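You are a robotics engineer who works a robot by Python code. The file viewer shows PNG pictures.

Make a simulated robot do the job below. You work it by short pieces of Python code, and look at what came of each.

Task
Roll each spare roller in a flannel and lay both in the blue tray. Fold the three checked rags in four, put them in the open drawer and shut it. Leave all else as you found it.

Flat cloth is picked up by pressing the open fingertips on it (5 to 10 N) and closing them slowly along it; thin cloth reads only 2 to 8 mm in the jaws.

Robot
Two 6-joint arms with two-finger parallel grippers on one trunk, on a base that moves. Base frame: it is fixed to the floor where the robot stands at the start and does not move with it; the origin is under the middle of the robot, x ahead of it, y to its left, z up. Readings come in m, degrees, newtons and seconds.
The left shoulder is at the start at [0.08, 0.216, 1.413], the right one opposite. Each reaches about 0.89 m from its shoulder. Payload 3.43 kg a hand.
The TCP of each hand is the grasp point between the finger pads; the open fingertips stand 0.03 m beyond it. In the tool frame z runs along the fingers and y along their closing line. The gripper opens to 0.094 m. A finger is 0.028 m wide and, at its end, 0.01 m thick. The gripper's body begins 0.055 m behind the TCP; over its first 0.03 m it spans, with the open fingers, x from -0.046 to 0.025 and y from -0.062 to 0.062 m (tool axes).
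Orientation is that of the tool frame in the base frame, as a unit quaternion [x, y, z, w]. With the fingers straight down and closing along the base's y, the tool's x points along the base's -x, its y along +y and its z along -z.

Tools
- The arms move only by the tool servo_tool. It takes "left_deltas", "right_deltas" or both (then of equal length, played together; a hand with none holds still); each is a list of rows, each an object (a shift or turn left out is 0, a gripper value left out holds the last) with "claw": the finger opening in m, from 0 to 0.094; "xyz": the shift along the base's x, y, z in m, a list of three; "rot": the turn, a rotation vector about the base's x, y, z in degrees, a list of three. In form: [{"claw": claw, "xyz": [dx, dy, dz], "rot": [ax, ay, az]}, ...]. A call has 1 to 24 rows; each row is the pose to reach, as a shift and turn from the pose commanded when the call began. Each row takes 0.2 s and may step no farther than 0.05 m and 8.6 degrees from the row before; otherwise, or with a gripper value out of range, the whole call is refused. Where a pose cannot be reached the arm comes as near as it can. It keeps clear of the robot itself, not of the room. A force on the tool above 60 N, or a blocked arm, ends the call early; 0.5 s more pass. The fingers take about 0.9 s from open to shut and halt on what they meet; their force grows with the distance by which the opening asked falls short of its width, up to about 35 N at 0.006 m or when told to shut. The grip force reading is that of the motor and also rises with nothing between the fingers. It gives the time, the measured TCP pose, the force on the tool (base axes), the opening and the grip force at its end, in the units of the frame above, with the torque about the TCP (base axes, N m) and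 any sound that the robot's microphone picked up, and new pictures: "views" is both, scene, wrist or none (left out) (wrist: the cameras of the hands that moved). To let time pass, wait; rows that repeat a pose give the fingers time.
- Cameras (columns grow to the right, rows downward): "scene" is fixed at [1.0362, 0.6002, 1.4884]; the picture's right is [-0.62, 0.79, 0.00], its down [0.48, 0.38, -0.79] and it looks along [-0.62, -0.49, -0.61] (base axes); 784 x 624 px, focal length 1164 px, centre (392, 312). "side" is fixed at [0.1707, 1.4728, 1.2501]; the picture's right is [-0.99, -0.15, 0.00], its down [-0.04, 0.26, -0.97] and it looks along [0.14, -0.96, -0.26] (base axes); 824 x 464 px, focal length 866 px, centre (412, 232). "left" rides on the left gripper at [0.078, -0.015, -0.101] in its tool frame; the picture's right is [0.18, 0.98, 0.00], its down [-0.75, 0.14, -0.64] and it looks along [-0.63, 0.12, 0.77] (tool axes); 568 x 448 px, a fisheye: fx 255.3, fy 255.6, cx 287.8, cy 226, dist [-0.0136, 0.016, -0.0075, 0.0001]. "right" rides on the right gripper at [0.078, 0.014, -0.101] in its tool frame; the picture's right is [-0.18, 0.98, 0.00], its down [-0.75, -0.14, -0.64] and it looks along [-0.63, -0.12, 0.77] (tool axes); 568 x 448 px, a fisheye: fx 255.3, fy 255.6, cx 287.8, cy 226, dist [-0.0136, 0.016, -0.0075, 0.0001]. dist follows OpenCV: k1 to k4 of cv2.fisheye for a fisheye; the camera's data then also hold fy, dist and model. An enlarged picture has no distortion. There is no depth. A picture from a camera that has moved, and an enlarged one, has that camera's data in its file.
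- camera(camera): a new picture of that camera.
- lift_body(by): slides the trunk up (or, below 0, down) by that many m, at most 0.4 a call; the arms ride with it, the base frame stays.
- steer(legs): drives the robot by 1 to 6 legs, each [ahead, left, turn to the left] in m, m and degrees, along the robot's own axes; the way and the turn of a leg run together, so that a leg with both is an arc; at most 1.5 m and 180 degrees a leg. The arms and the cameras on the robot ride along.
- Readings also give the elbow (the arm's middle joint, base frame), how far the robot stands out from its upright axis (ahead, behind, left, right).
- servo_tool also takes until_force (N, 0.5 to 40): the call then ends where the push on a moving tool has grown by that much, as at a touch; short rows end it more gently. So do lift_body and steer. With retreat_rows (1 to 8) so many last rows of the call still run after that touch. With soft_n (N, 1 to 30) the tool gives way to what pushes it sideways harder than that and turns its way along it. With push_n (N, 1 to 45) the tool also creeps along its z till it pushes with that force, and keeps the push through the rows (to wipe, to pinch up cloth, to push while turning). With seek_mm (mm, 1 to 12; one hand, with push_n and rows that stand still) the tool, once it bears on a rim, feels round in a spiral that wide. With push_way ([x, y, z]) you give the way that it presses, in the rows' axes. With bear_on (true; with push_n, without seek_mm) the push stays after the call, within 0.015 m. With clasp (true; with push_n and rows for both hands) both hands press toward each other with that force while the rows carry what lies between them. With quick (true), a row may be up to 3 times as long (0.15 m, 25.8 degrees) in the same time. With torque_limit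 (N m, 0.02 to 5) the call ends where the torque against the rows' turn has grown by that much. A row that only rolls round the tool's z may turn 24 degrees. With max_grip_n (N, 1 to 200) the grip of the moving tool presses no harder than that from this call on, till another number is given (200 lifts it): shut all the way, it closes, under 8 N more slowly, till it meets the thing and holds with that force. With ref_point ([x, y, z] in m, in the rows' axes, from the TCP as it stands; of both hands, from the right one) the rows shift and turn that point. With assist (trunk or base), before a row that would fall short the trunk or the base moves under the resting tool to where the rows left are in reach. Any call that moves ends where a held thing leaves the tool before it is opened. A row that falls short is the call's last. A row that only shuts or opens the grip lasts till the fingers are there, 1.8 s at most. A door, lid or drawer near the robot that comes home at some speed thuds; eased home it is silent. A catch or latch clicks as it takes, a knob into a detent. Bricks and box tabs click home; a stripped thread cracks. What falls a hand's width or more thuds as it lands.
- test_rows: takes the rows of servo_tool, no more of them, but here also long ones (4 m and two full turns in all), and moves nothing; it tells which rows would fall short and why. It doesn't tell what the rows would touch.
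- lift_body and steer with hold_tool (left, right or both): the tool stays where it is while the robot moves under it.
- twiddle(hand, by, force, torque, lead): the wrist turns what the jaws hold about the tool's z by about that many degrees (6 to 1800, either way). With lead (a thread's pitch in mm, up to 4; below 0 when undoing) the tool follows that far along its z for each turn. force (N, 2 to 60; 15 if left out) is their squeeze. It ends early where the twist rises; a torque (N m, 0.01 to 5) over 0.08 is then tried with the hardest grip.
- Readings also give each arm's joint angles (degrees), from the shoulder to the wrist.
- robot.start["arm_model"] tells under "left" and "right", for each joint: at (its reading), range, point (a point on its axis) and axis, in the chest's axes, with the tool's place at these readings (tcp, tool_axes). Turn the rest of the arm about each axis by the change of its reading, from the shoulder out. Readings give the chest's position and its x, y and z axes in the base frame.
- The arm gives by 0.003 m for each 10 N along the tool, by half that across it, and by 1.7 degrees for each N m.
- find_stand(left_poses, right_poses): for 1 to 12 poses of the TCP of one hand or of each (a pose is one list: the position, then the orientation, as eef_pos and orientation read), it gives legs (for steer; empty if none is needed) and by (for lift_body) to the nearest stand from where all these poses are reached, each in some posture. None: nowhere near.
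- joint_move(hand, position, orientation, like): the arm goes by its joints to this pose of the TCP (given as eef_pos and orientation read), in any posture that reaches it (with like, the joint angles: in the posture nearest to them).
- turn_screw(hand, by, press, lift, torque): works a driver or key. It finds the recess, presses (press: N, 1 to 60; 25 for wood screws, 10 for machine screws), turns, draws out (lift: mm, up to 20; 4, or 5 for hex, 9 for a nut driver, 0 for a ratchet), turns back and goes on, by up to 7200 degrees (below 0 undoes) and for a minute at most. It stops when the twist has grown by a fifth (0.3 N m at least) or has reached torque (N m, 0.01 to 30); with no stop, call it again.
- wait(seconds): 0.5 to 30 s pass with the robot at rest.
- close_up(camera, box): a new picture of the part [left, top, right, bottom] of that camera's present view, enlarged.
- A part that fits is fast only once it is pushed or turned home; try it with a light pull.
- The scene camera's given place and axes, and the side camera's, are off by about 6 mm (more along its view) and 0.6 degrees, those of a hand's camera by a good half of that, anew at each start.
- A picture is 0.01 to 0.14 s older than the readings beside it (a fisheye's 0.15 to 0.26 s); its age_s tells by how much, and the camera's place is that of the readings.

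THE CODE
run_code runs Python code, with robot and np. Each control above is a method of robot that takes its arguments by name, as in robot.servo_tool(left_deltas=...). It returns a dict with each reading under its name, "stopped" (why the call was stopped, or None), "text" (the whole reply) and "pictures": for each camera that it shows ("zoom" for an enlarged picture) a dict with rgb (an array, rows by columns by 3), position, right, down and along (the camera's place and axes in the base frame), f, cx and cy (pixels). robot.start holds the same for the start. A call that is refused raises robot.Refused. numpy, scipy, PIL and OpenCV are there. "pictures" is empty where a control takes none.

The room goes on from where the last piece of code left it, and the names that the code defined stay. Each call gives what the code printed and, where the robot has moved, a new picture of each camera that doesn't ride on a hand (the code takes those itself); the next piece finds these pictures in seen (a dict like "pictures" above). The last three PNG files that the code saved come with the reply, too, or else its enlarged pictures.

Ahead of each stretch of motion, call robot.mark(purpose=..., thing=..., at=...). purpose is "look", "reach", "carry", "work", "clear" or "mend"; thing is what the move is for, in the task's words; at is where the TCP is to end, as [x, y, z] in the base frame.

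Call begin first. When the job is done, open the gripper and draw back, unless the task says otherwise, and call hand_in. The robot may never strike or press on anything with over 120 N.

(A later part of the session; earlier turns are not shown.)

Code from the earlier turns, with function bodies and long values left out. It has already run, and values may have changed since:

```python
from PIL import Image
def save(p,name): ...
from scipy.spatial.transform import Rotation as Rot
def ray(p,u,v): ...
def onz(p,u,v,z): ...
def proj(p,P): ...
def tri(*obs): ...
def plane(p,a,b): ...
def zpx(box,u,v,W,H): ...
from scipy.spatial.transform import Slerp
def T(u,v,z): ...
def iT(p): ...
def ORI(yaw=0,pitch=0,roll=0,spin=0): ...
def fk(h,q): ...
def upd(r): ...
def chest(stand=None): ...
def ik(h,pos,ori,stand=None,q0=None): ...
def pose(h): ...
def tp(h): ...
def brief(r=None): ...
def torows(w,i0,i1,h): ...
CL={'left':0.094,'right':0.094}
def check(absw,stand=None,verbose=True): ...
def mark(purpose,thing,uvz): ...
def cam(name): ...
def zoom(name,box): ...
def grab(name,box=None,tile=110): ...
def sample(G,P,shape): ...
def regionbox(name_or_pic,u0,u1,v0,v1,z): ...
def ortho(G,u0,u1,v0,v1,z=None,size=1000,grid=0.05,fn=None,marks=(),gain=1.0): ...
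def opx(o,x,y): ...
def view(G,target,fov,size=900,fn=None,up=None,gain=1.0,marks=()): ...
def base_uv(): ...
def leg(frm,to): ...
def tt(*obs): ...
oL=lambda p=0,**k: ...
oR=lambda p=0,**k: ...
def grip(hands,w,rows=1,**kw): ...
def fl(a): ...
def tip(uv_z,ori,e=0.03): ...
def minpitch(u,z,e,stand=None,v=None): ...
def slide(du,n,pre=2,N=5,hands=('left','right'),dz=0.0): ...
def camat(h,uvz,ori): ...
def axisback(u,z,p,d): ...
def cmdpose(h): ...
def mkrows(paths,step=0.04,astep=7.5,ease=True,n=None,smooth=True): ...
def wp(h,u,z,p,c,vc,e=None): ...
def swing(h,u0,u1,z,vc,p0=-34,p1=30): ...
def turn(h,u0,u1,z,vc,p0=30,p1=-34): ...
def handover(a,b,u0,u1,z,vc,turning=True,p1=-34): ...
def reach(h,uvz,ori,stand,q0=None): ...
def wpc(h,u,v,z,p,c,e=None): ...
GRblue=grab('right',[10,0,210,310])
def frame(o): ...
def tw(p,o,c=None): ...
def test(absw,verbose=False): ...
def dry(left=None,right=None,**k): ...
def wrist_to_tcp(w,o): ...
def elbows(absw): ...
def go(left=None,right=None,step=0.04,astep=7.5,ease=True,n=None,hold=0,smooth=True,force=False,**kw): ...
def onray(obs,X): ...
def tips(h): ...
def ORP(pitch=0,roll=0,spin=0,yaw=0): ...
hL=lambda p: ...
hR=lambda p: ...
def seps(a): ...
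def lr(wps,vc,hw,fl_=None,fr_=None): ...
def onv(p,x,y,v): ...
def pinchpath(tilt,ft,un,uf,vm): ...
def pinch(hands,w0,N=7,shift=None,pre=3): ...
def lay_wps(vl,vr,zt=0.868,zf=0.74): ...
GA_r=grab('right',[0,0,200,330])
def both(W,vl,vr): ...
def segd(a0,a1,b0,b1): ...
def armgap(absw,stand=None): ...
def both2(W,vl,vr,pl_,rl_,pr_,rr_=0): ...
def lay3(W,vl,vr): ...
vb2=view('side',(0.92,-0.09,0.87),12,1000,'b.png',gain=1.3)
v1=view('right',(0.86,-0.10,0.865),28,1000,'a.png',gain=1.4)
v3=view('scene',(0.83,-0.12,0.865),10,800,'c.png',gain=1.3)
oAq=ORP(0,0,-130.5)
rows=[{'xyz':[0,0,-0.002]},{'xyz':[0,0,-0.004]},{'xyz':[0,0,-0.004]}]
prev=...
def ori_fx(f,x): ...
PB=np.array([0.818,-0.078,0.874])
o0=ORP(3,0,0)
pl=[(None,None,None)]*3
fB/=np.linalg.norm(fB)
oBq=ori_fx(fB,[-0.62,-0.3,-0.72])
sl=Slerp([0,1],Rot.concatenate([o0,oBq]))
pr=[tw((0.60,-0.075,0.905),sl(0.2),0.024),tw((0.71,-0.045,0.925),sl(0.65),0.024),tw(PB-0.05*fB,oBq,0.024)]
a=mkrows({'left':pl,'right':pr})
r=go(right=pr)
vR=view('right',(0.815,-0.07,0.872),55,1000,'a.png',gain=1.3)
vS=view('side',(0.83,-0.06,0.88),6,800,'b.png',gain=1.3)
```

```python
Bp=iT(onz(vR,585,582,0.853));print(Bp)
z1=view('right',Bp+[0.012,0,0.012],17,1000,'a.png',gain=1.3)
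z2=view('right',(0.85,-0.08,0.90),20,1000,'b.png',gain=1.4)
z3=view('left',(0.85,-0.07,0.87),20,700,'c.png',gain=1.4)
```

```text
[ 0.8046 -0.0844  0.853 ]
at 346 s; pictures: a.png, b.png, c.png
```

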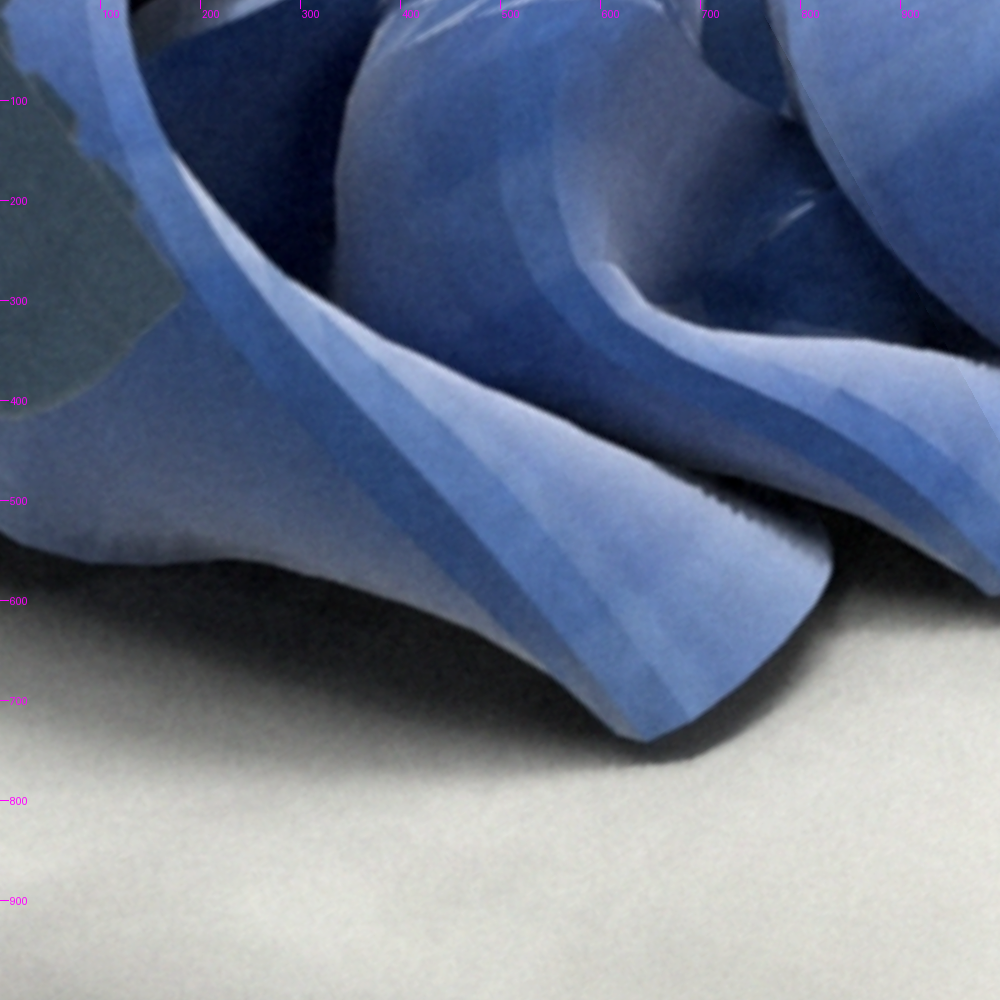

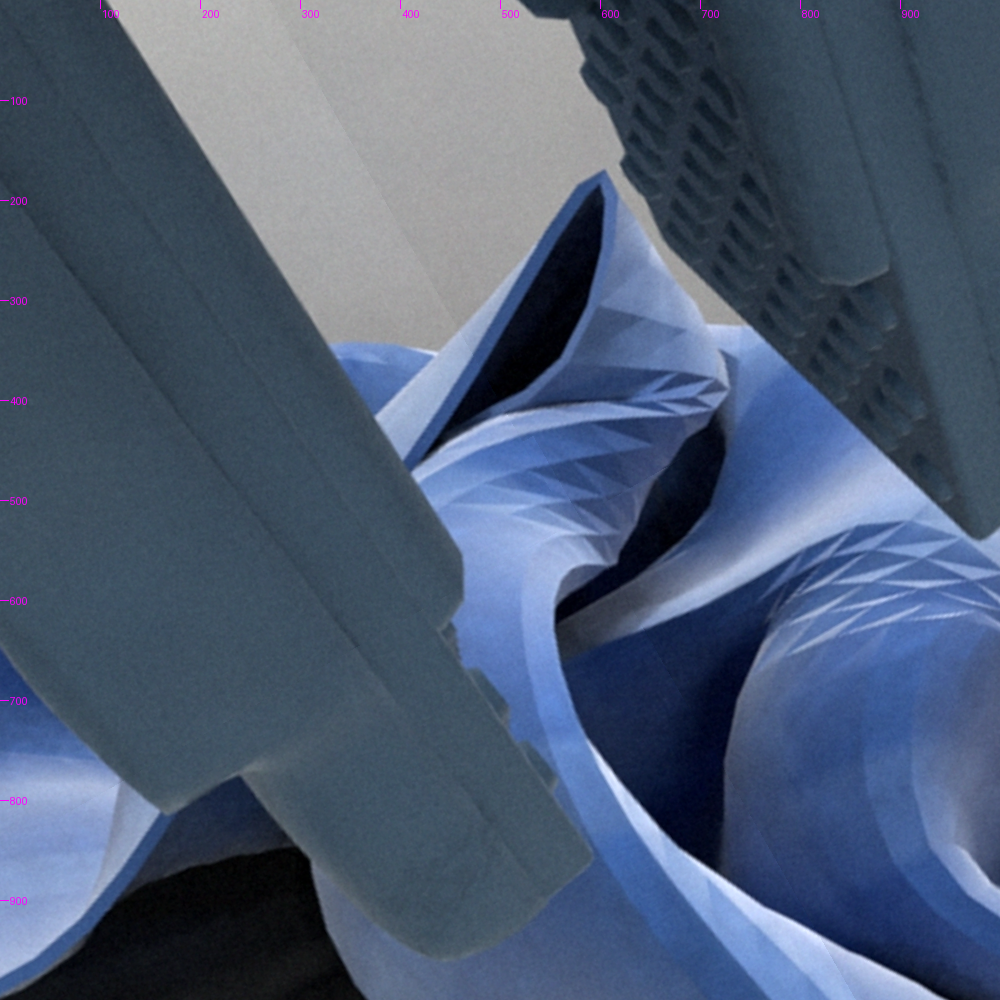

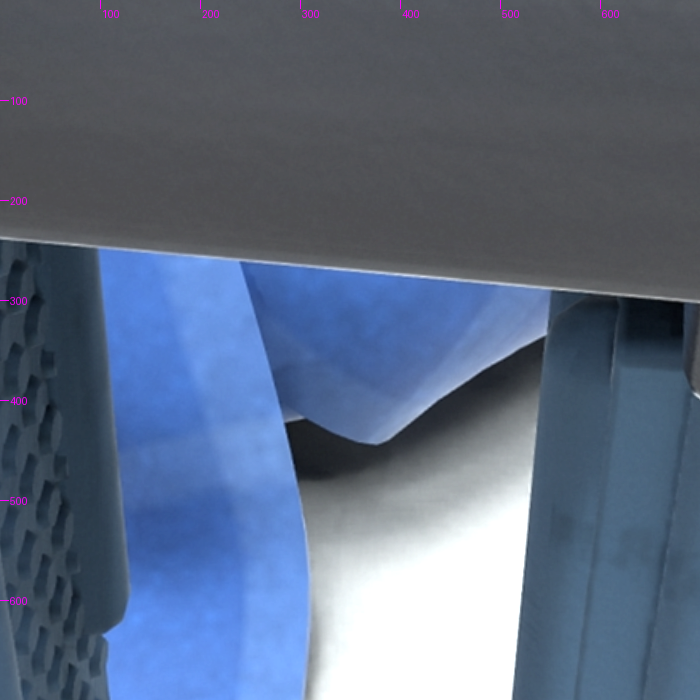

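```python
D,e=tt((vR,817,483),(vS,716,368),(v3,612,255));print(D,e)
print(tt((vR,770,525),(vS,665,427)))
z1=view('right',D+[0.015,0,0.005],15,900,'a.png',gain=1.4)
z2=view(v1['G'],D+[0.02,-0.01,0.0],12,900,'b.png',gain=1.5)
z3=view(GA_r,D+[0.02,-0.01,0.0],16,900,'c.png',gain=1.5)
```

```text
[ 0.7772 -0.1219  0.8713] [0.0023 0.0024 0.0045]
(array([ 0.7868, -0.1263,  0.8593]), array([0.0003, 0.0003]))
at 346 s; pictures: a.png, b.png, c.png
```

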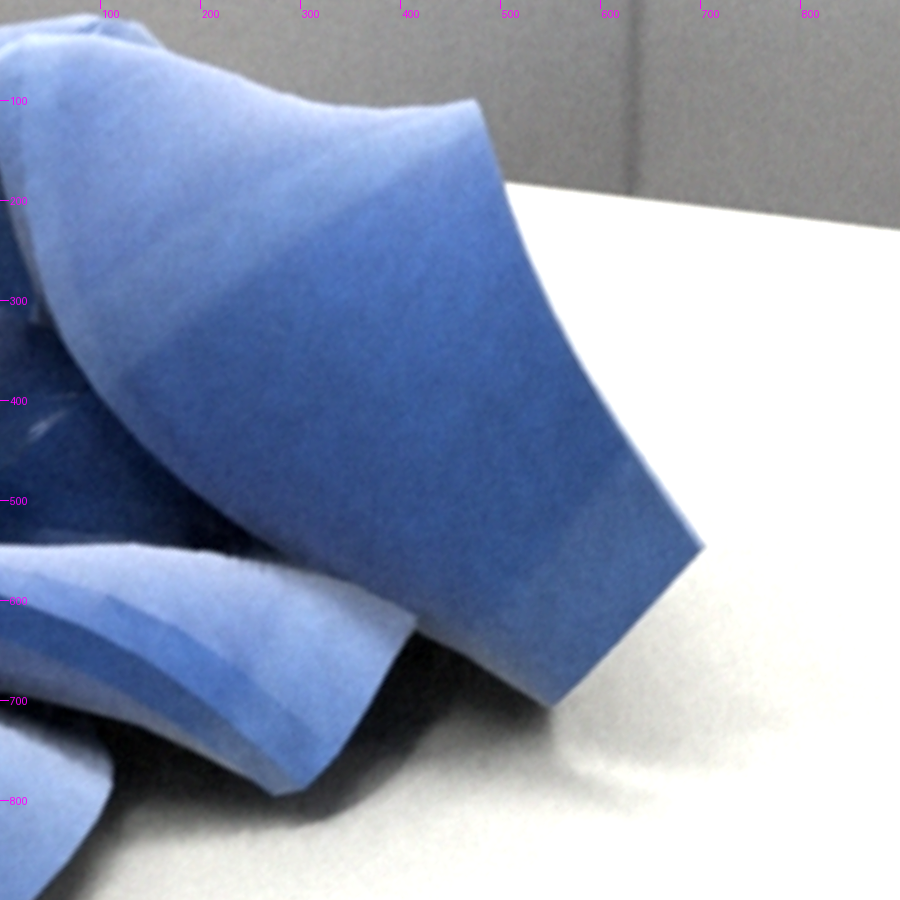

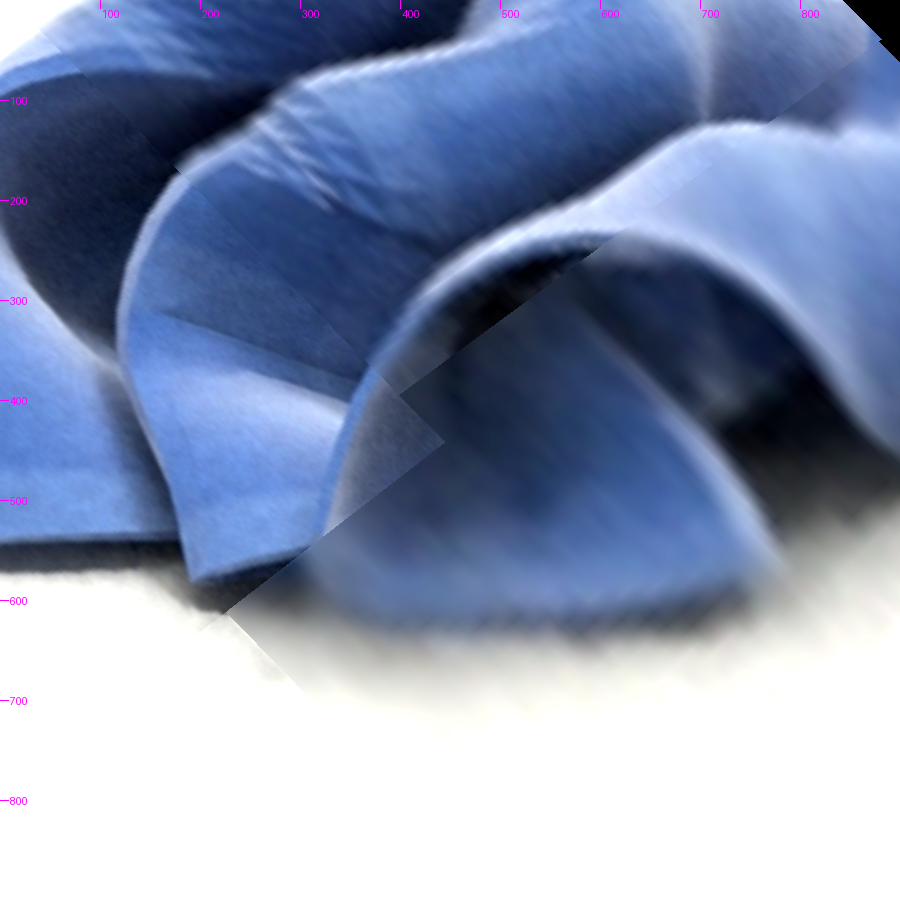

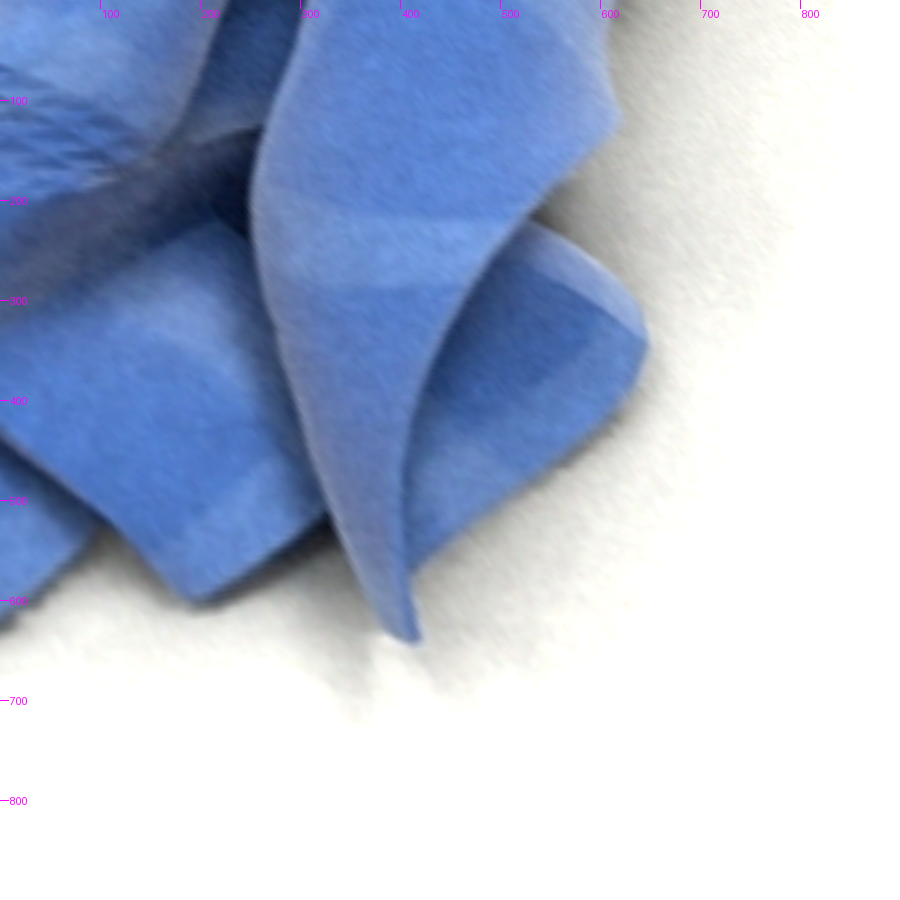

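```python
z1=view('left',(1.0,-0.12,0.865),45,900,'a.png',gain=1.3)
z2=view(GRblue,(0.98,-0.12,0.865),20,900,'b.png',gain=1.5)
z3=view(vb2['G'],(1.02,-0.12,0.87),5,900,'c.png',gain=1.3)
```

```text
at 346 s; pictures: a.png, b.png, c.png
```

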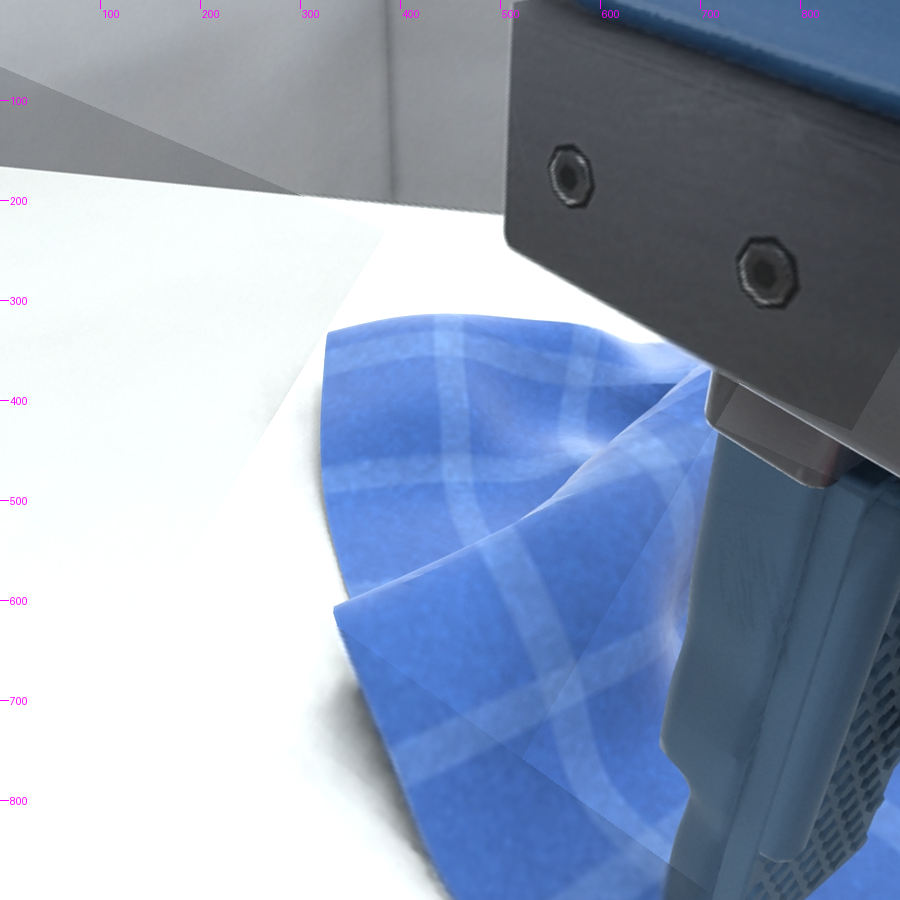

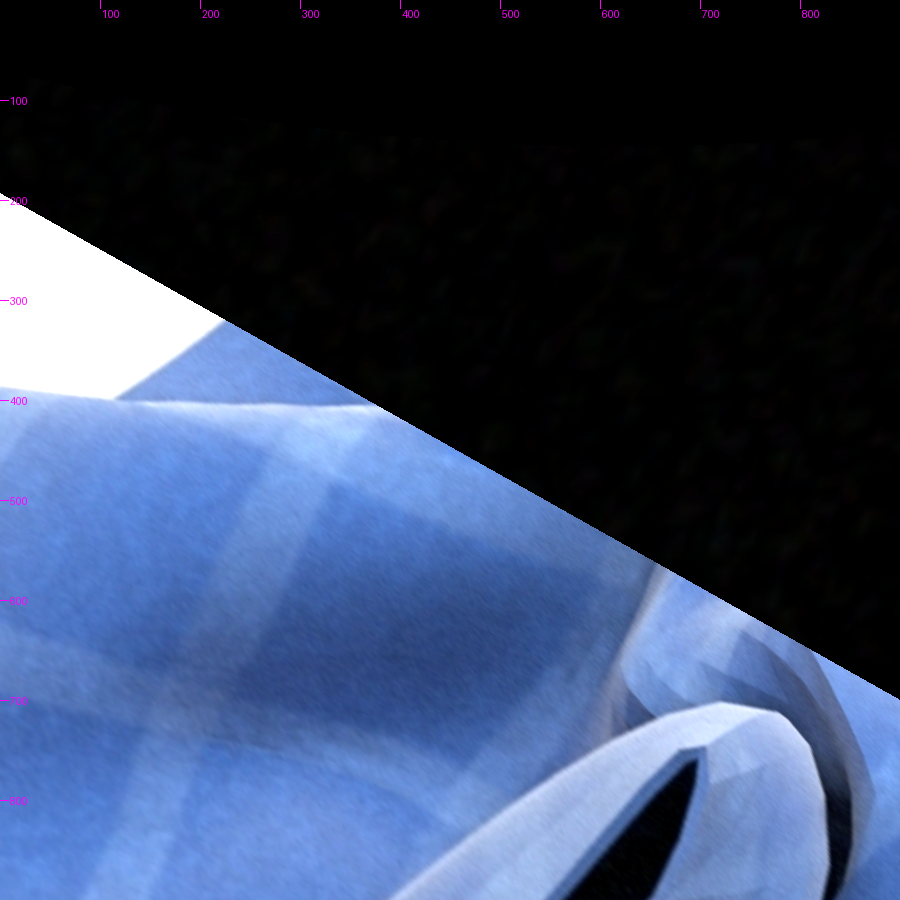

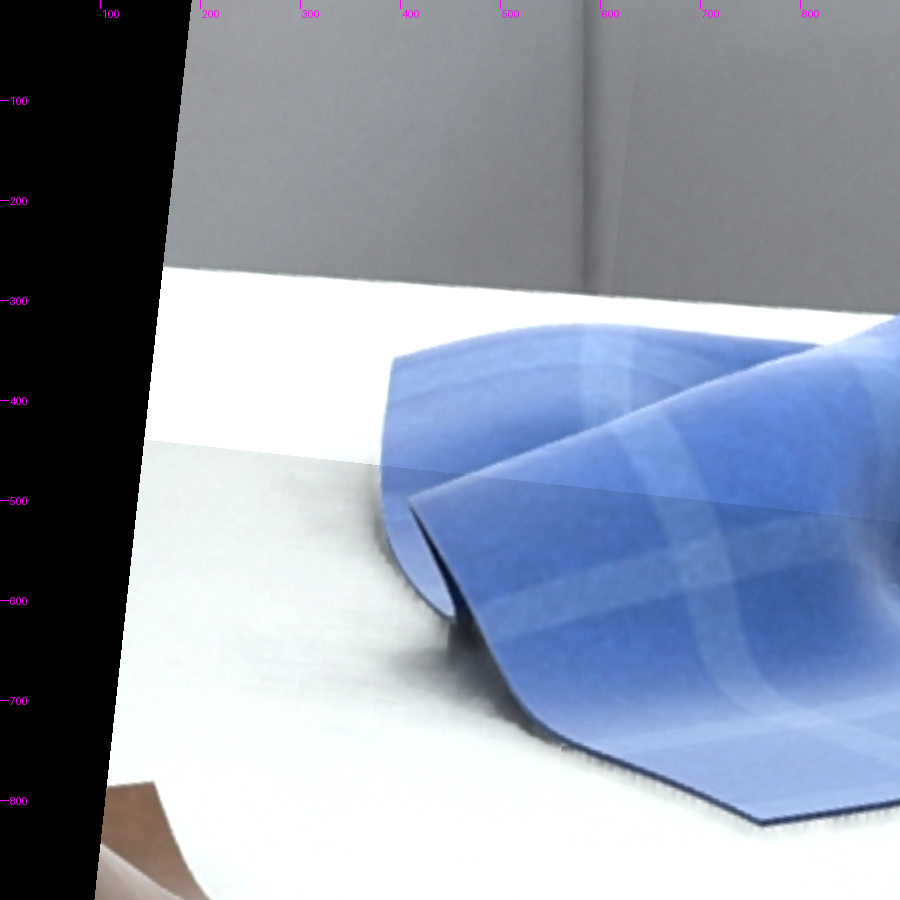

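```python
oD=ORI(yaw=-5,pitch=55,spin=0);fD=frame(oD)[0]
PD=np.array([0.798,-0.123,0.869])
mark('reach','blue checked rag',tip(PD,oD))
sl=Slerp([0,1],Rot.concatenate([oBq,oD]))
r=go(right=[tw((0.768,-0.075,0.908),sl(0.5),0.018),tw(PD-0.04*fD,oD,0.018)]);brief(r)
z1=view('right',(0.785,-0.123,0.872),45,1000,'a.png',gain=1.3,marks=[D,PD])
z2=view('side',(0.785,-0.123,0.88),4.5,800,'b.png',gain=1.3,marks=[D,PD])
z3=view('scene',(0.78,-0.123,0.875),7,800,'c.png',gain=1.3,marks=[D,PD])
```

```text
left uvz [0.9146 0.0245 0.935 ] z [ 0.   -0.01 -1.  ] y [ 0.76 -0.65  0.01] open 0.0304 grip 0.1 F [-1.1  0.  -1.4] q [14.6, 25.9, 0.0, 84.4, 0.2, -110.0, -73.8]
right uvz [ 0.7401 -0.1187  0.9081] z [ 0.82 -0.07 -0.57] y [ 0.09  1.   -0.  ] open 0.018 grip 0.1 F [ 0.5 -0.3 -1.7] q [-21.2, 30.8, 0.0, 55.6, 47.2, -51.6, -63.4]
chest [0.4059 0.4486 1.3745] head -54.8 t 348.0
  > right joints allow a turn about the tool's z of: [230.0, -110.0]
at 348 s; pictures: scene, side, a.png, b.png, c.png
```

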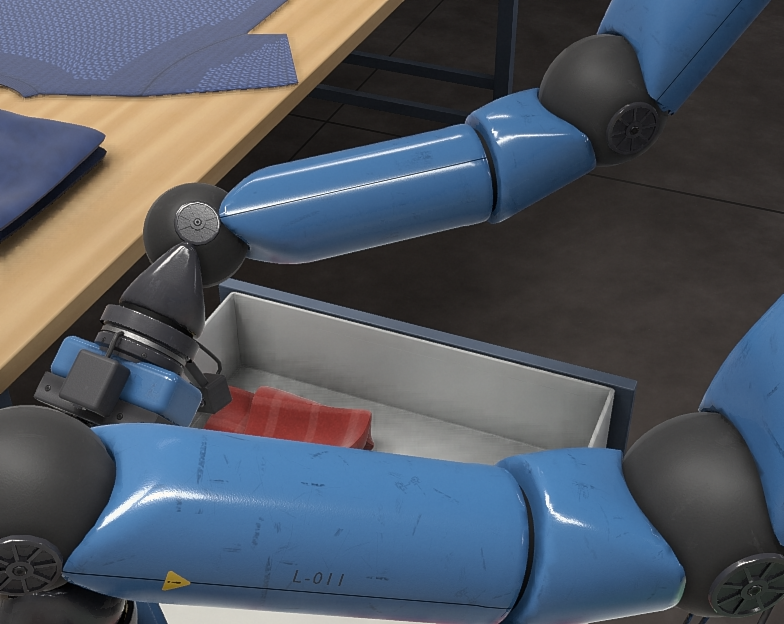

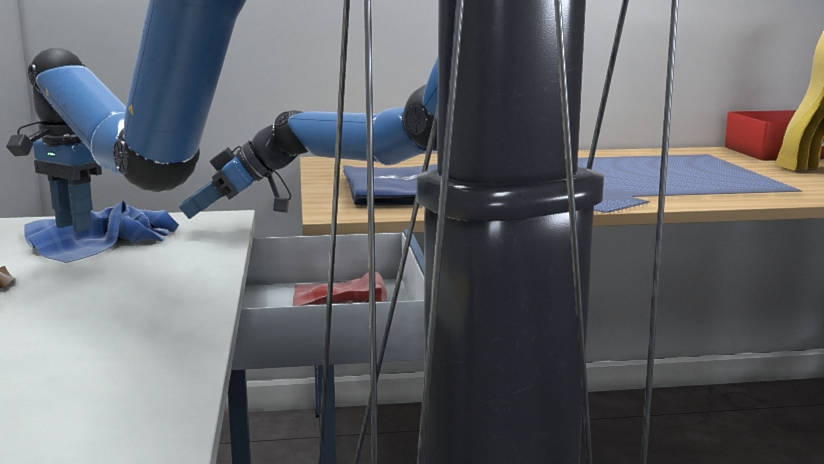

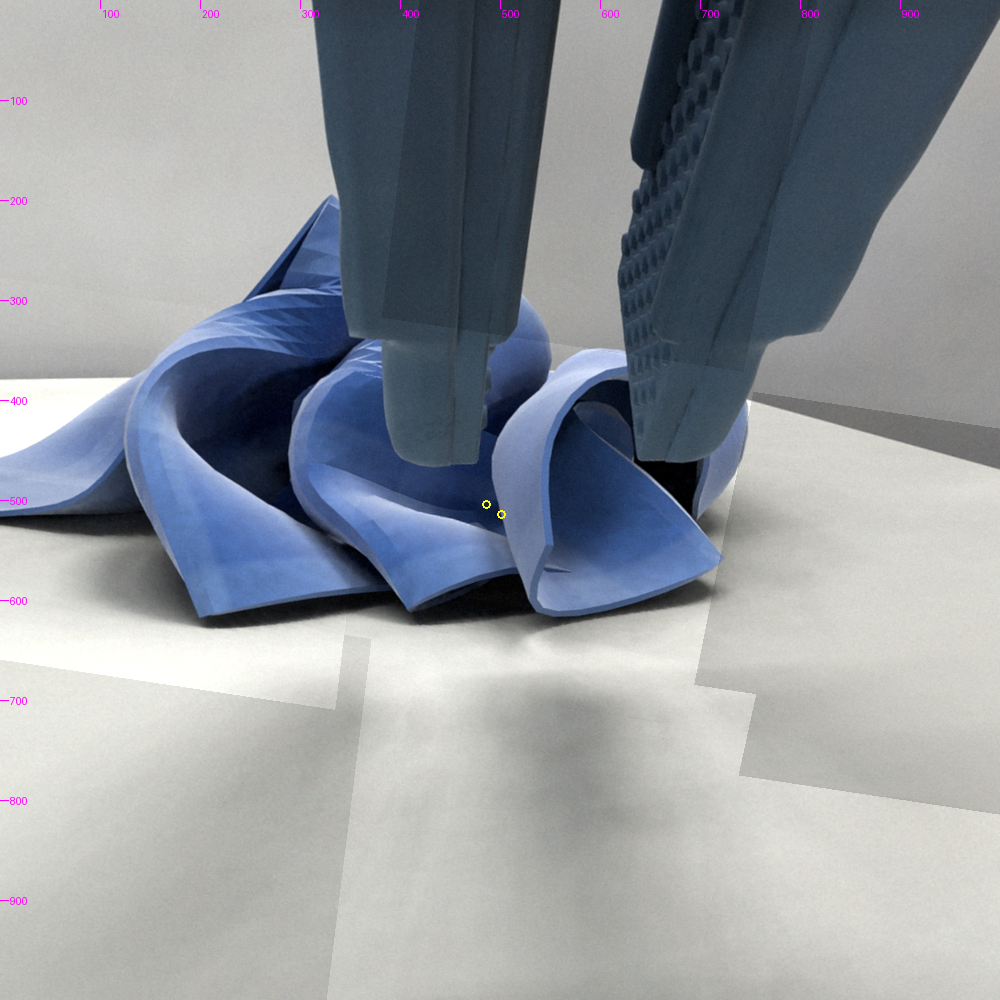

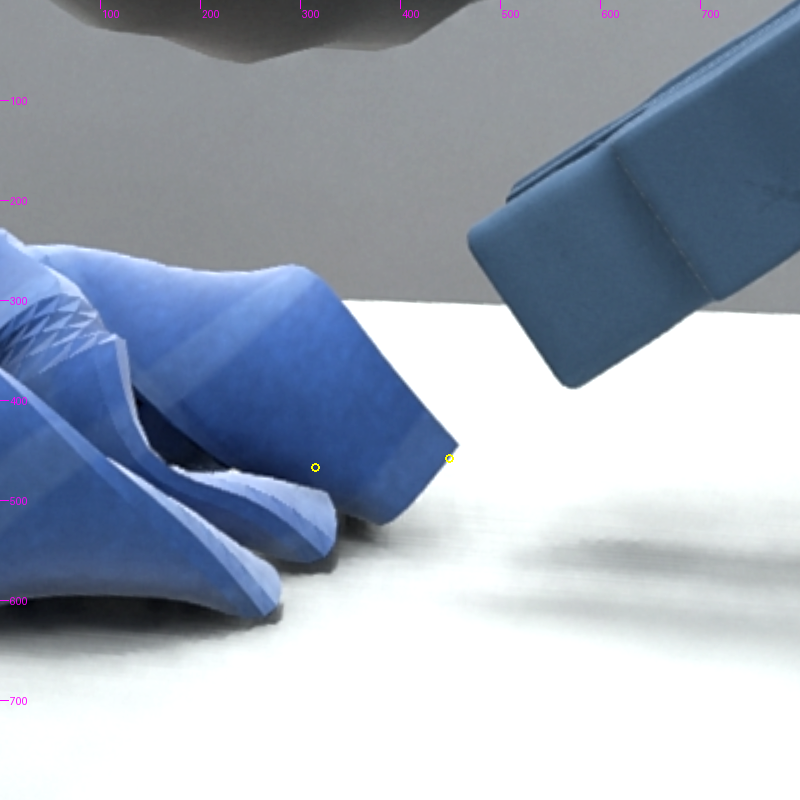

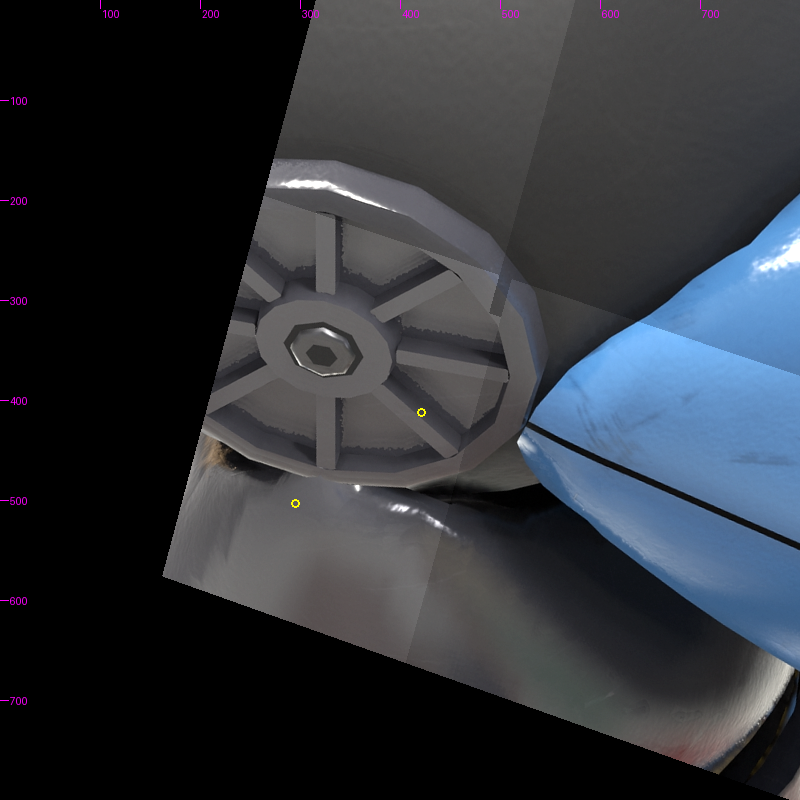

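```python
D2,e=tt((z1,550,545),(z2,458,445));Db,e2=tt((z1,540,610),(z2,383,524));Dr,e3=tt((z1,548,455),(z2,390,368))
print(D2,e,Db,e2,Dr,e3)
p,o=pose('right');xt=o.apply([1,0,0]);tipc=p+o.apply([0,0,0.03])+0.013*xt
print('model px of low tip edge centre',proj(z1,tipc),'seen (560,461); side',proj(z2,p+o.apply([0,0.019,0.03])+0.014*xt),'seen (570,392)')
```

```text
[ 0.7766 -0.1291  0.8693] [0.0024 0.0024] [ 0.7882 -0.13    0.8565] [0.0021 0.0021] [ 0.7875 -0.1311  0.8805] [0.0025 0.0025]
model px of low tip edge centre [[516.3942 473.2082]] seen (560,461); side [[556.2965 444.086 ]] seen (570,392)
at 348 s; pictures: none, as the robot has not moved
```

```python
b1=np.array([516.4-560,473.2-461]);b2=np.array([556.3-570,444.1-392])
cor=lambda a,b:tt((z1,*(np.array(a)+b1)),(z2,*(np.array(b)+b2)))
D2,e=cor((550,545),(458,445));Db,e2=cor((540,610),(383,524));Dr,e3=cor((548,455),(390,368));print(D2,e,Db,e2,Dr,e3)
s=(Dr-D2)/np.linalg.norm(Dr-D2)
PD=D2+0.012*s+0.016*fD;PD[1]=D2[1]-0.001;PD[2]=max(PD[2],0.866);print(PD)
r=go(right=[tw(PD,oD,0.018)],n=4)
z1b=view('right',(0.785,-0.123,0.872),45,700,'a.png',gain=1.3)
z2b=view('side',(0.785,-0.123,0.88),4.5,700,'b.png',gain=1.3)
brief(r)
```

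```text
[ 0.7781 -0.1228  0.8651] [0. 0.] [ 0.7898 -0.1232  0.8522] [0.0001 0.0001] [ 0.7888 -0.1243  0.8763] [0.0001 0.0001]
[ 0.7994 -0.1238  0.866 ]
left uvz [0.9147 0.0245 0.935 ] z [ 0.   -0.01 -1.  ] y [ 0.76 -0.65  0.01] open 0.0304 grip 0.1 F [-1.1  0.  -1.4] q [14.6, 25.9, 0.0, 84.4, 0.2, -110.0, -73.8]
right uvz [ 0.775  -0.1208  0.8831] z [ 0.82 -0.07 -0.57] y [0.09 1.   0.  ] open 0.018 grip 0.0 F [ 0.8 -1.  -1.5] q [-23.8, 40.0, 0.0, 34.7, 54.5, -42.5, -73.2]
chest [0.406  0.4486 1.3745] head -54.8 t 349.3
  > right joints allow a turn about the tool's z of: [240.0, -100.0]
at 349 s; pictures: scene, side, a.png, b.png
```

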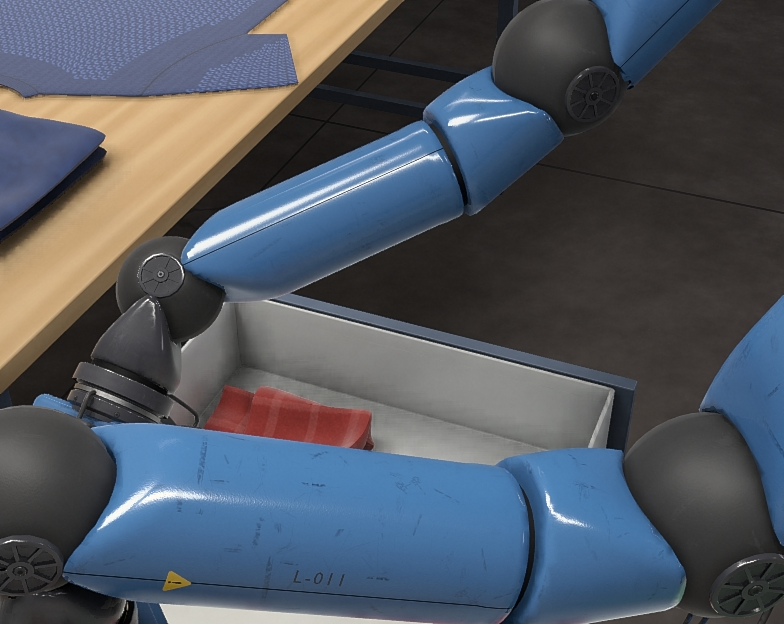

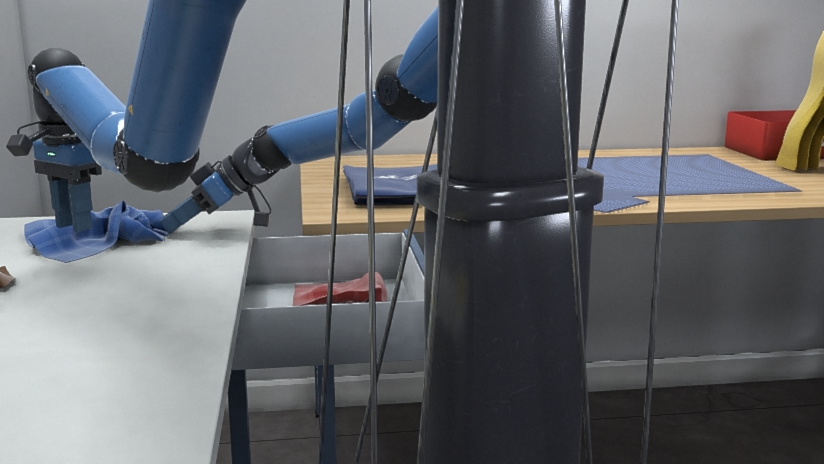

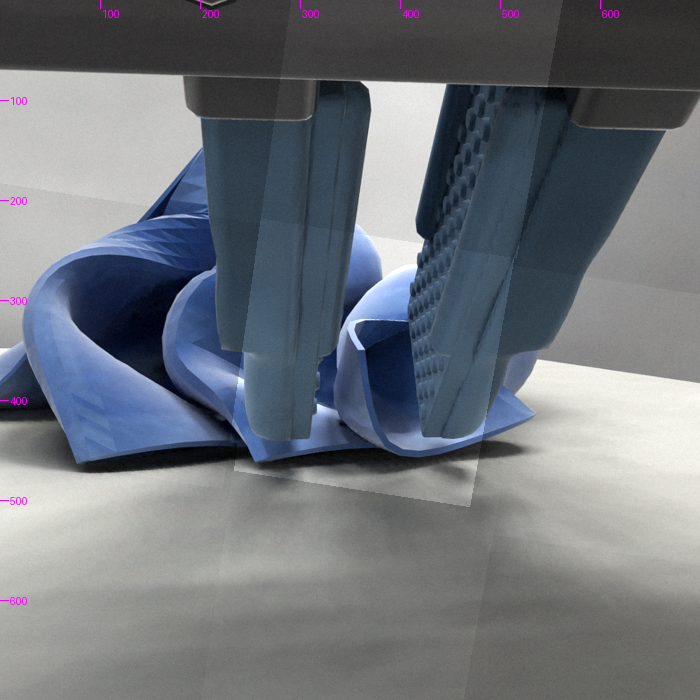

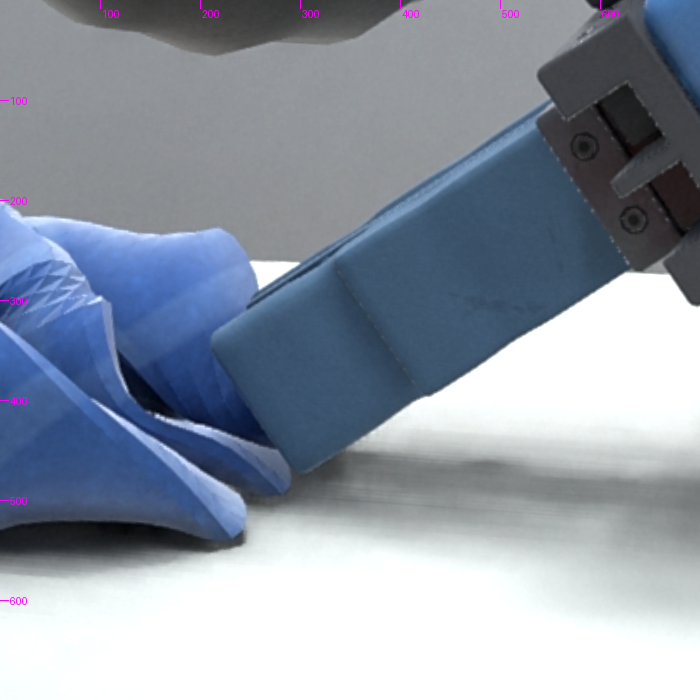

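```python
r=grip('right',0.0);brief(r)
mark('carry','blue checked rag',(0.71,0.0,1.19))
oH=ORI(yaw=-48,pitch=55,spin=50)
sl=Slerp([0,1],Rot.concatenate([oD,oH]))
oLr=ORI(yaw=-71,pitch=50,spin=0);sl2=Slerp([0,1],Rot.concatenate([oAq,oLr]))
pr=[tw((0.792,-0.122,0.90),sl(0.05)),tw((0.77,-0.09,1.02),sl(0.45)),tw((0.73,-0.02,1.17),oH)]
pl=[tw((0.915,0.06,0.925),sl2(0.15),0.028),tw((0.90,0.14,0.95),sl2(0.55),0.028),tw((0.88,0.20,0.955),oLr,0.028)]
a=mkrows({'left':pl,'right':pr});print(armgap(a));check(a);print(test(a)['text'][:300])
```

```text
left uvz [0.9146 0.0245 0.935 ] z [ 0.   -0.01 -1.  ] y [ 0.76 -0.65  0.01] open 0.0304 grip 0.2 F [-1.  -0.  -1.3] q [14.6, 25.9, 0.0, 84.4, 0.2, -110.0, -73.8]
right uvz [ 0.7752 -0.121   0.8833] z [ 0.82 -0.07 -0.57] y [0.09 1.   0.  ] open 0.0017 grip 35.1 F [ 1.1 -0.1 -1.6] q [-23.8, 40.1, 0.0, 34.5, 54.5, -42.5, -73.2]
chest [0.4059 0.4486 1.3745] head -54.8 t 350.2
  > right joints allow a turn about the tool's z of: [240.0, -100.0]
[0.208, 0.218, 0.236, 0.252, 0.262, 0.271, 0.28, 0.291, 0.302, 0.315, 0.327, 0.309, 0.299]
left rows 12 maxerr 0.0 bad [] qmin [  14.6  -23.4    0.    84.4    0.3 -111.9  -73.8] qmax [ 49.3  25.9   0.  134.3  36.8 -76.3 -46.9] maxdq 8.5
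right rows 12 maxerr 0.0 bad [] qmin [-45.2  24.8   0.   34.1 -18.1 -91.2 -73.4] qmax [-23.7  40.3   0.  117.   54.7 -42.5 -34.6] maxdq 10.4
left hand would fall short: row 10, 11, 12 (row 10: the arm would meet the robot's body; short by 0.007 m and 3.0 degrees; no clear posture reaches the last pose from here; it does with the base -0.071 m ahead and 0.071 to the left; it does with the tool turned by [-11.0, 16.0, -23.0] degrees about
at 350 s; pictures: scene, side
```

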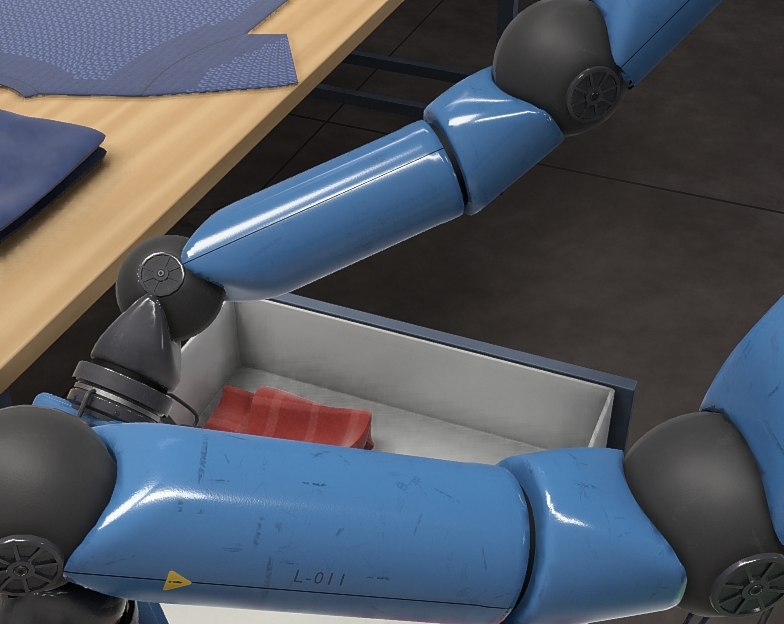

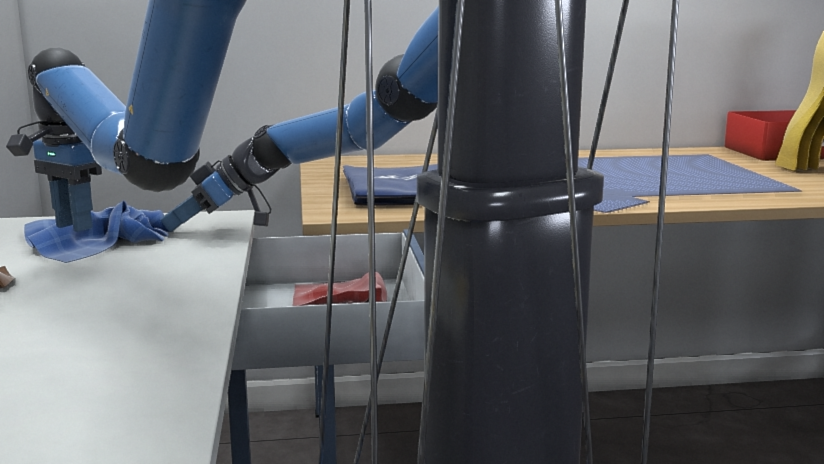

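```python
oLr=ORI(yaw=-71,pitch=40,spin=0);sl2=Slerp([0,1],Rot.concatenate([oAq,oLr]))
pl=[tw((0.915,0.05,0.925),sl2(0.15),0.028),tw((0.90,0.10,0.945),sl2(0.55),0.028),tw((0.875,0.135,0.945),oLr,0.028)]
r=go(left=pl,right=pr,step=0.035);brief(r)
r=upd(robot.lift_body(by=0.125));brief(r)
ims=[cam(n)['rgb'] for n in('left','right')]
Image.fromarray(np.hstack(ims)).resize((1704,672)).save('a.png')
```

```text
left uvz [0.8692 0.1533 0.9688] z [ 0.2  -0.6  -0.77] y [ 0.95  0.32 -0.  ] open 0.0273 grip 0.1 F [ 0.4  0.1 -1.1] q [30.0, -12.8, 0.0, 130.4, 19.2, -82.5, -26.8]
right uvz [ 0.7131 -0.0016  1.1876] z [ 0.54 -0.61 -0.57] y [ 0.19  0.75 -0.63] open 0.0017 grip 34.6 F [ 2.6 -0.5 -2.2] q [-45.3, 27.1, 0.0, 117.2, -18.4, -91.3, -37.2]
chest [0.4058 0.4487 1.3745] head -54.8 t 353.0
  > left joints allow a turn about the tool's z of: [140.0, -190.0]
  > right joints allow a turn about the tool's z of: [210.0, -130.0]
left uvz [0.8687 0.1533 1.0928] z [ 0.2  -0.6  -0.77] y [ 0.95  0.32 -0.  ] open 0.0273 grip 0.0 F [-1.8 -1.7 -2. ] q [30.0, -13.0, 0.0, 130.2, 19.2, -82.3, -27.0]
right uvz [ 0.7135 -0.0017  1.3122] z [ 0.55 -0.61 -0.57] y [ 0.18  0.76 -0.63] open 0.0017 grip 34.7 F [ 1.2 -1.2 -2.3] q [-45.2, 27.0, 0.0, 117.1, -18.3, -91.1, -37.1]
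chest [0.4057 0.4487 1.4999] head -54.8 t 355.2
at 356 s; pictures: scene, side, a.png
```

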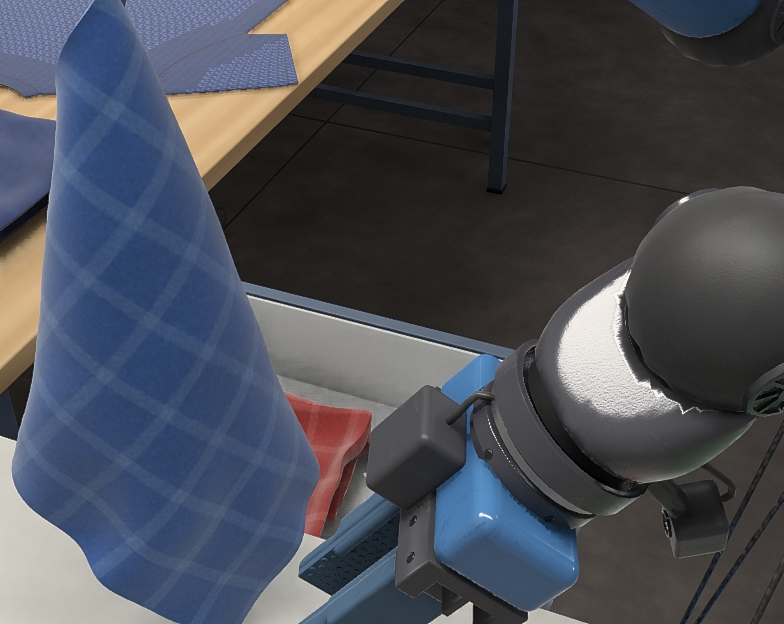

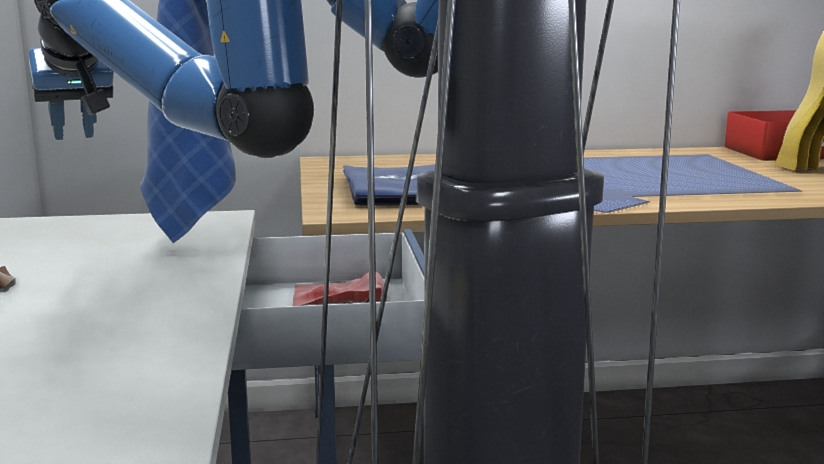

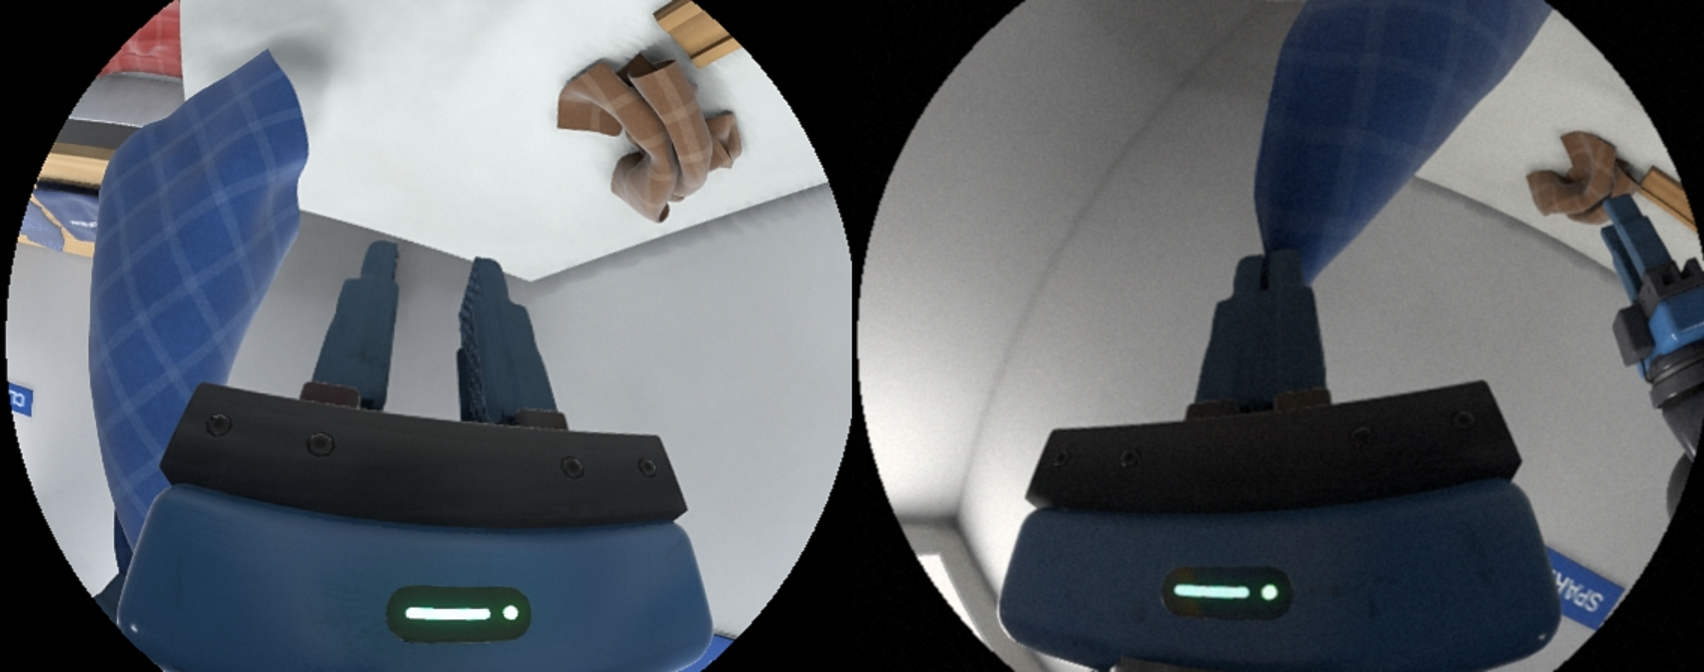

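```python
GB_l=grab('left',[350,10,520,170]);GB_r=grab('right',[430,70,540,160])
mark('carry','blue checked rag',(0.89,0.45,1.31))
r=upd(robot.steer(legs=[leg(base_uv(),(0.385,0.45,0))]));brief(r);print(base_uv())
p0,o0=pose('right')
oH=ORI(yaw=0,pitch=58,spin=-90)
pr=[tw((0.915,0.53,1.295),ORI(yaw=12,pitch=56,spin=-20)),tw((0.915,0.46,1.295),oH)]
a=mkrows({'right':pr});check(a);print(test(a)['text'][:300])
```

```text
left uvz [0.8121 0.7897 1.0935] z [ 0.64 -0.01 -0.77] y [ 0.  1. -0.] open 0.0273 grip 0.0 F [ 0.5 -1.1 -1.3] q [30.0, -12.9, 0.0, 130.3, 19.2, -82.4, -26.9]
right uvz [0.9088 0.5926 1.3126] z [ 0.76  0.32 -0.57] y [-0.65  0.42 -0.63] open 0.0017 grip 35.1 F [ 0.6 -0.3 -1.2] q [-45.3, 27.0, 0.0, 117.1, -18.4, -91.1, -37.1]
chest [0.3831 0.4466 1.5   ] head 16.7 t 363.9
[0.3813 0.4491 0.5   ]
right rows 22 maxerr 0.0 bad [] qmin [-45.3  17.6   0.  117.  -35.1 -97.6 -37. ] qmax [-41.9  27.    0.  131.4 -18.4 -91.  110.4] maxdq 7.2
every row is in reach
at 365 s; pictures: scene, side, 1848_zoom.png, 1849_zoom.png, 1851_zoom.png
```

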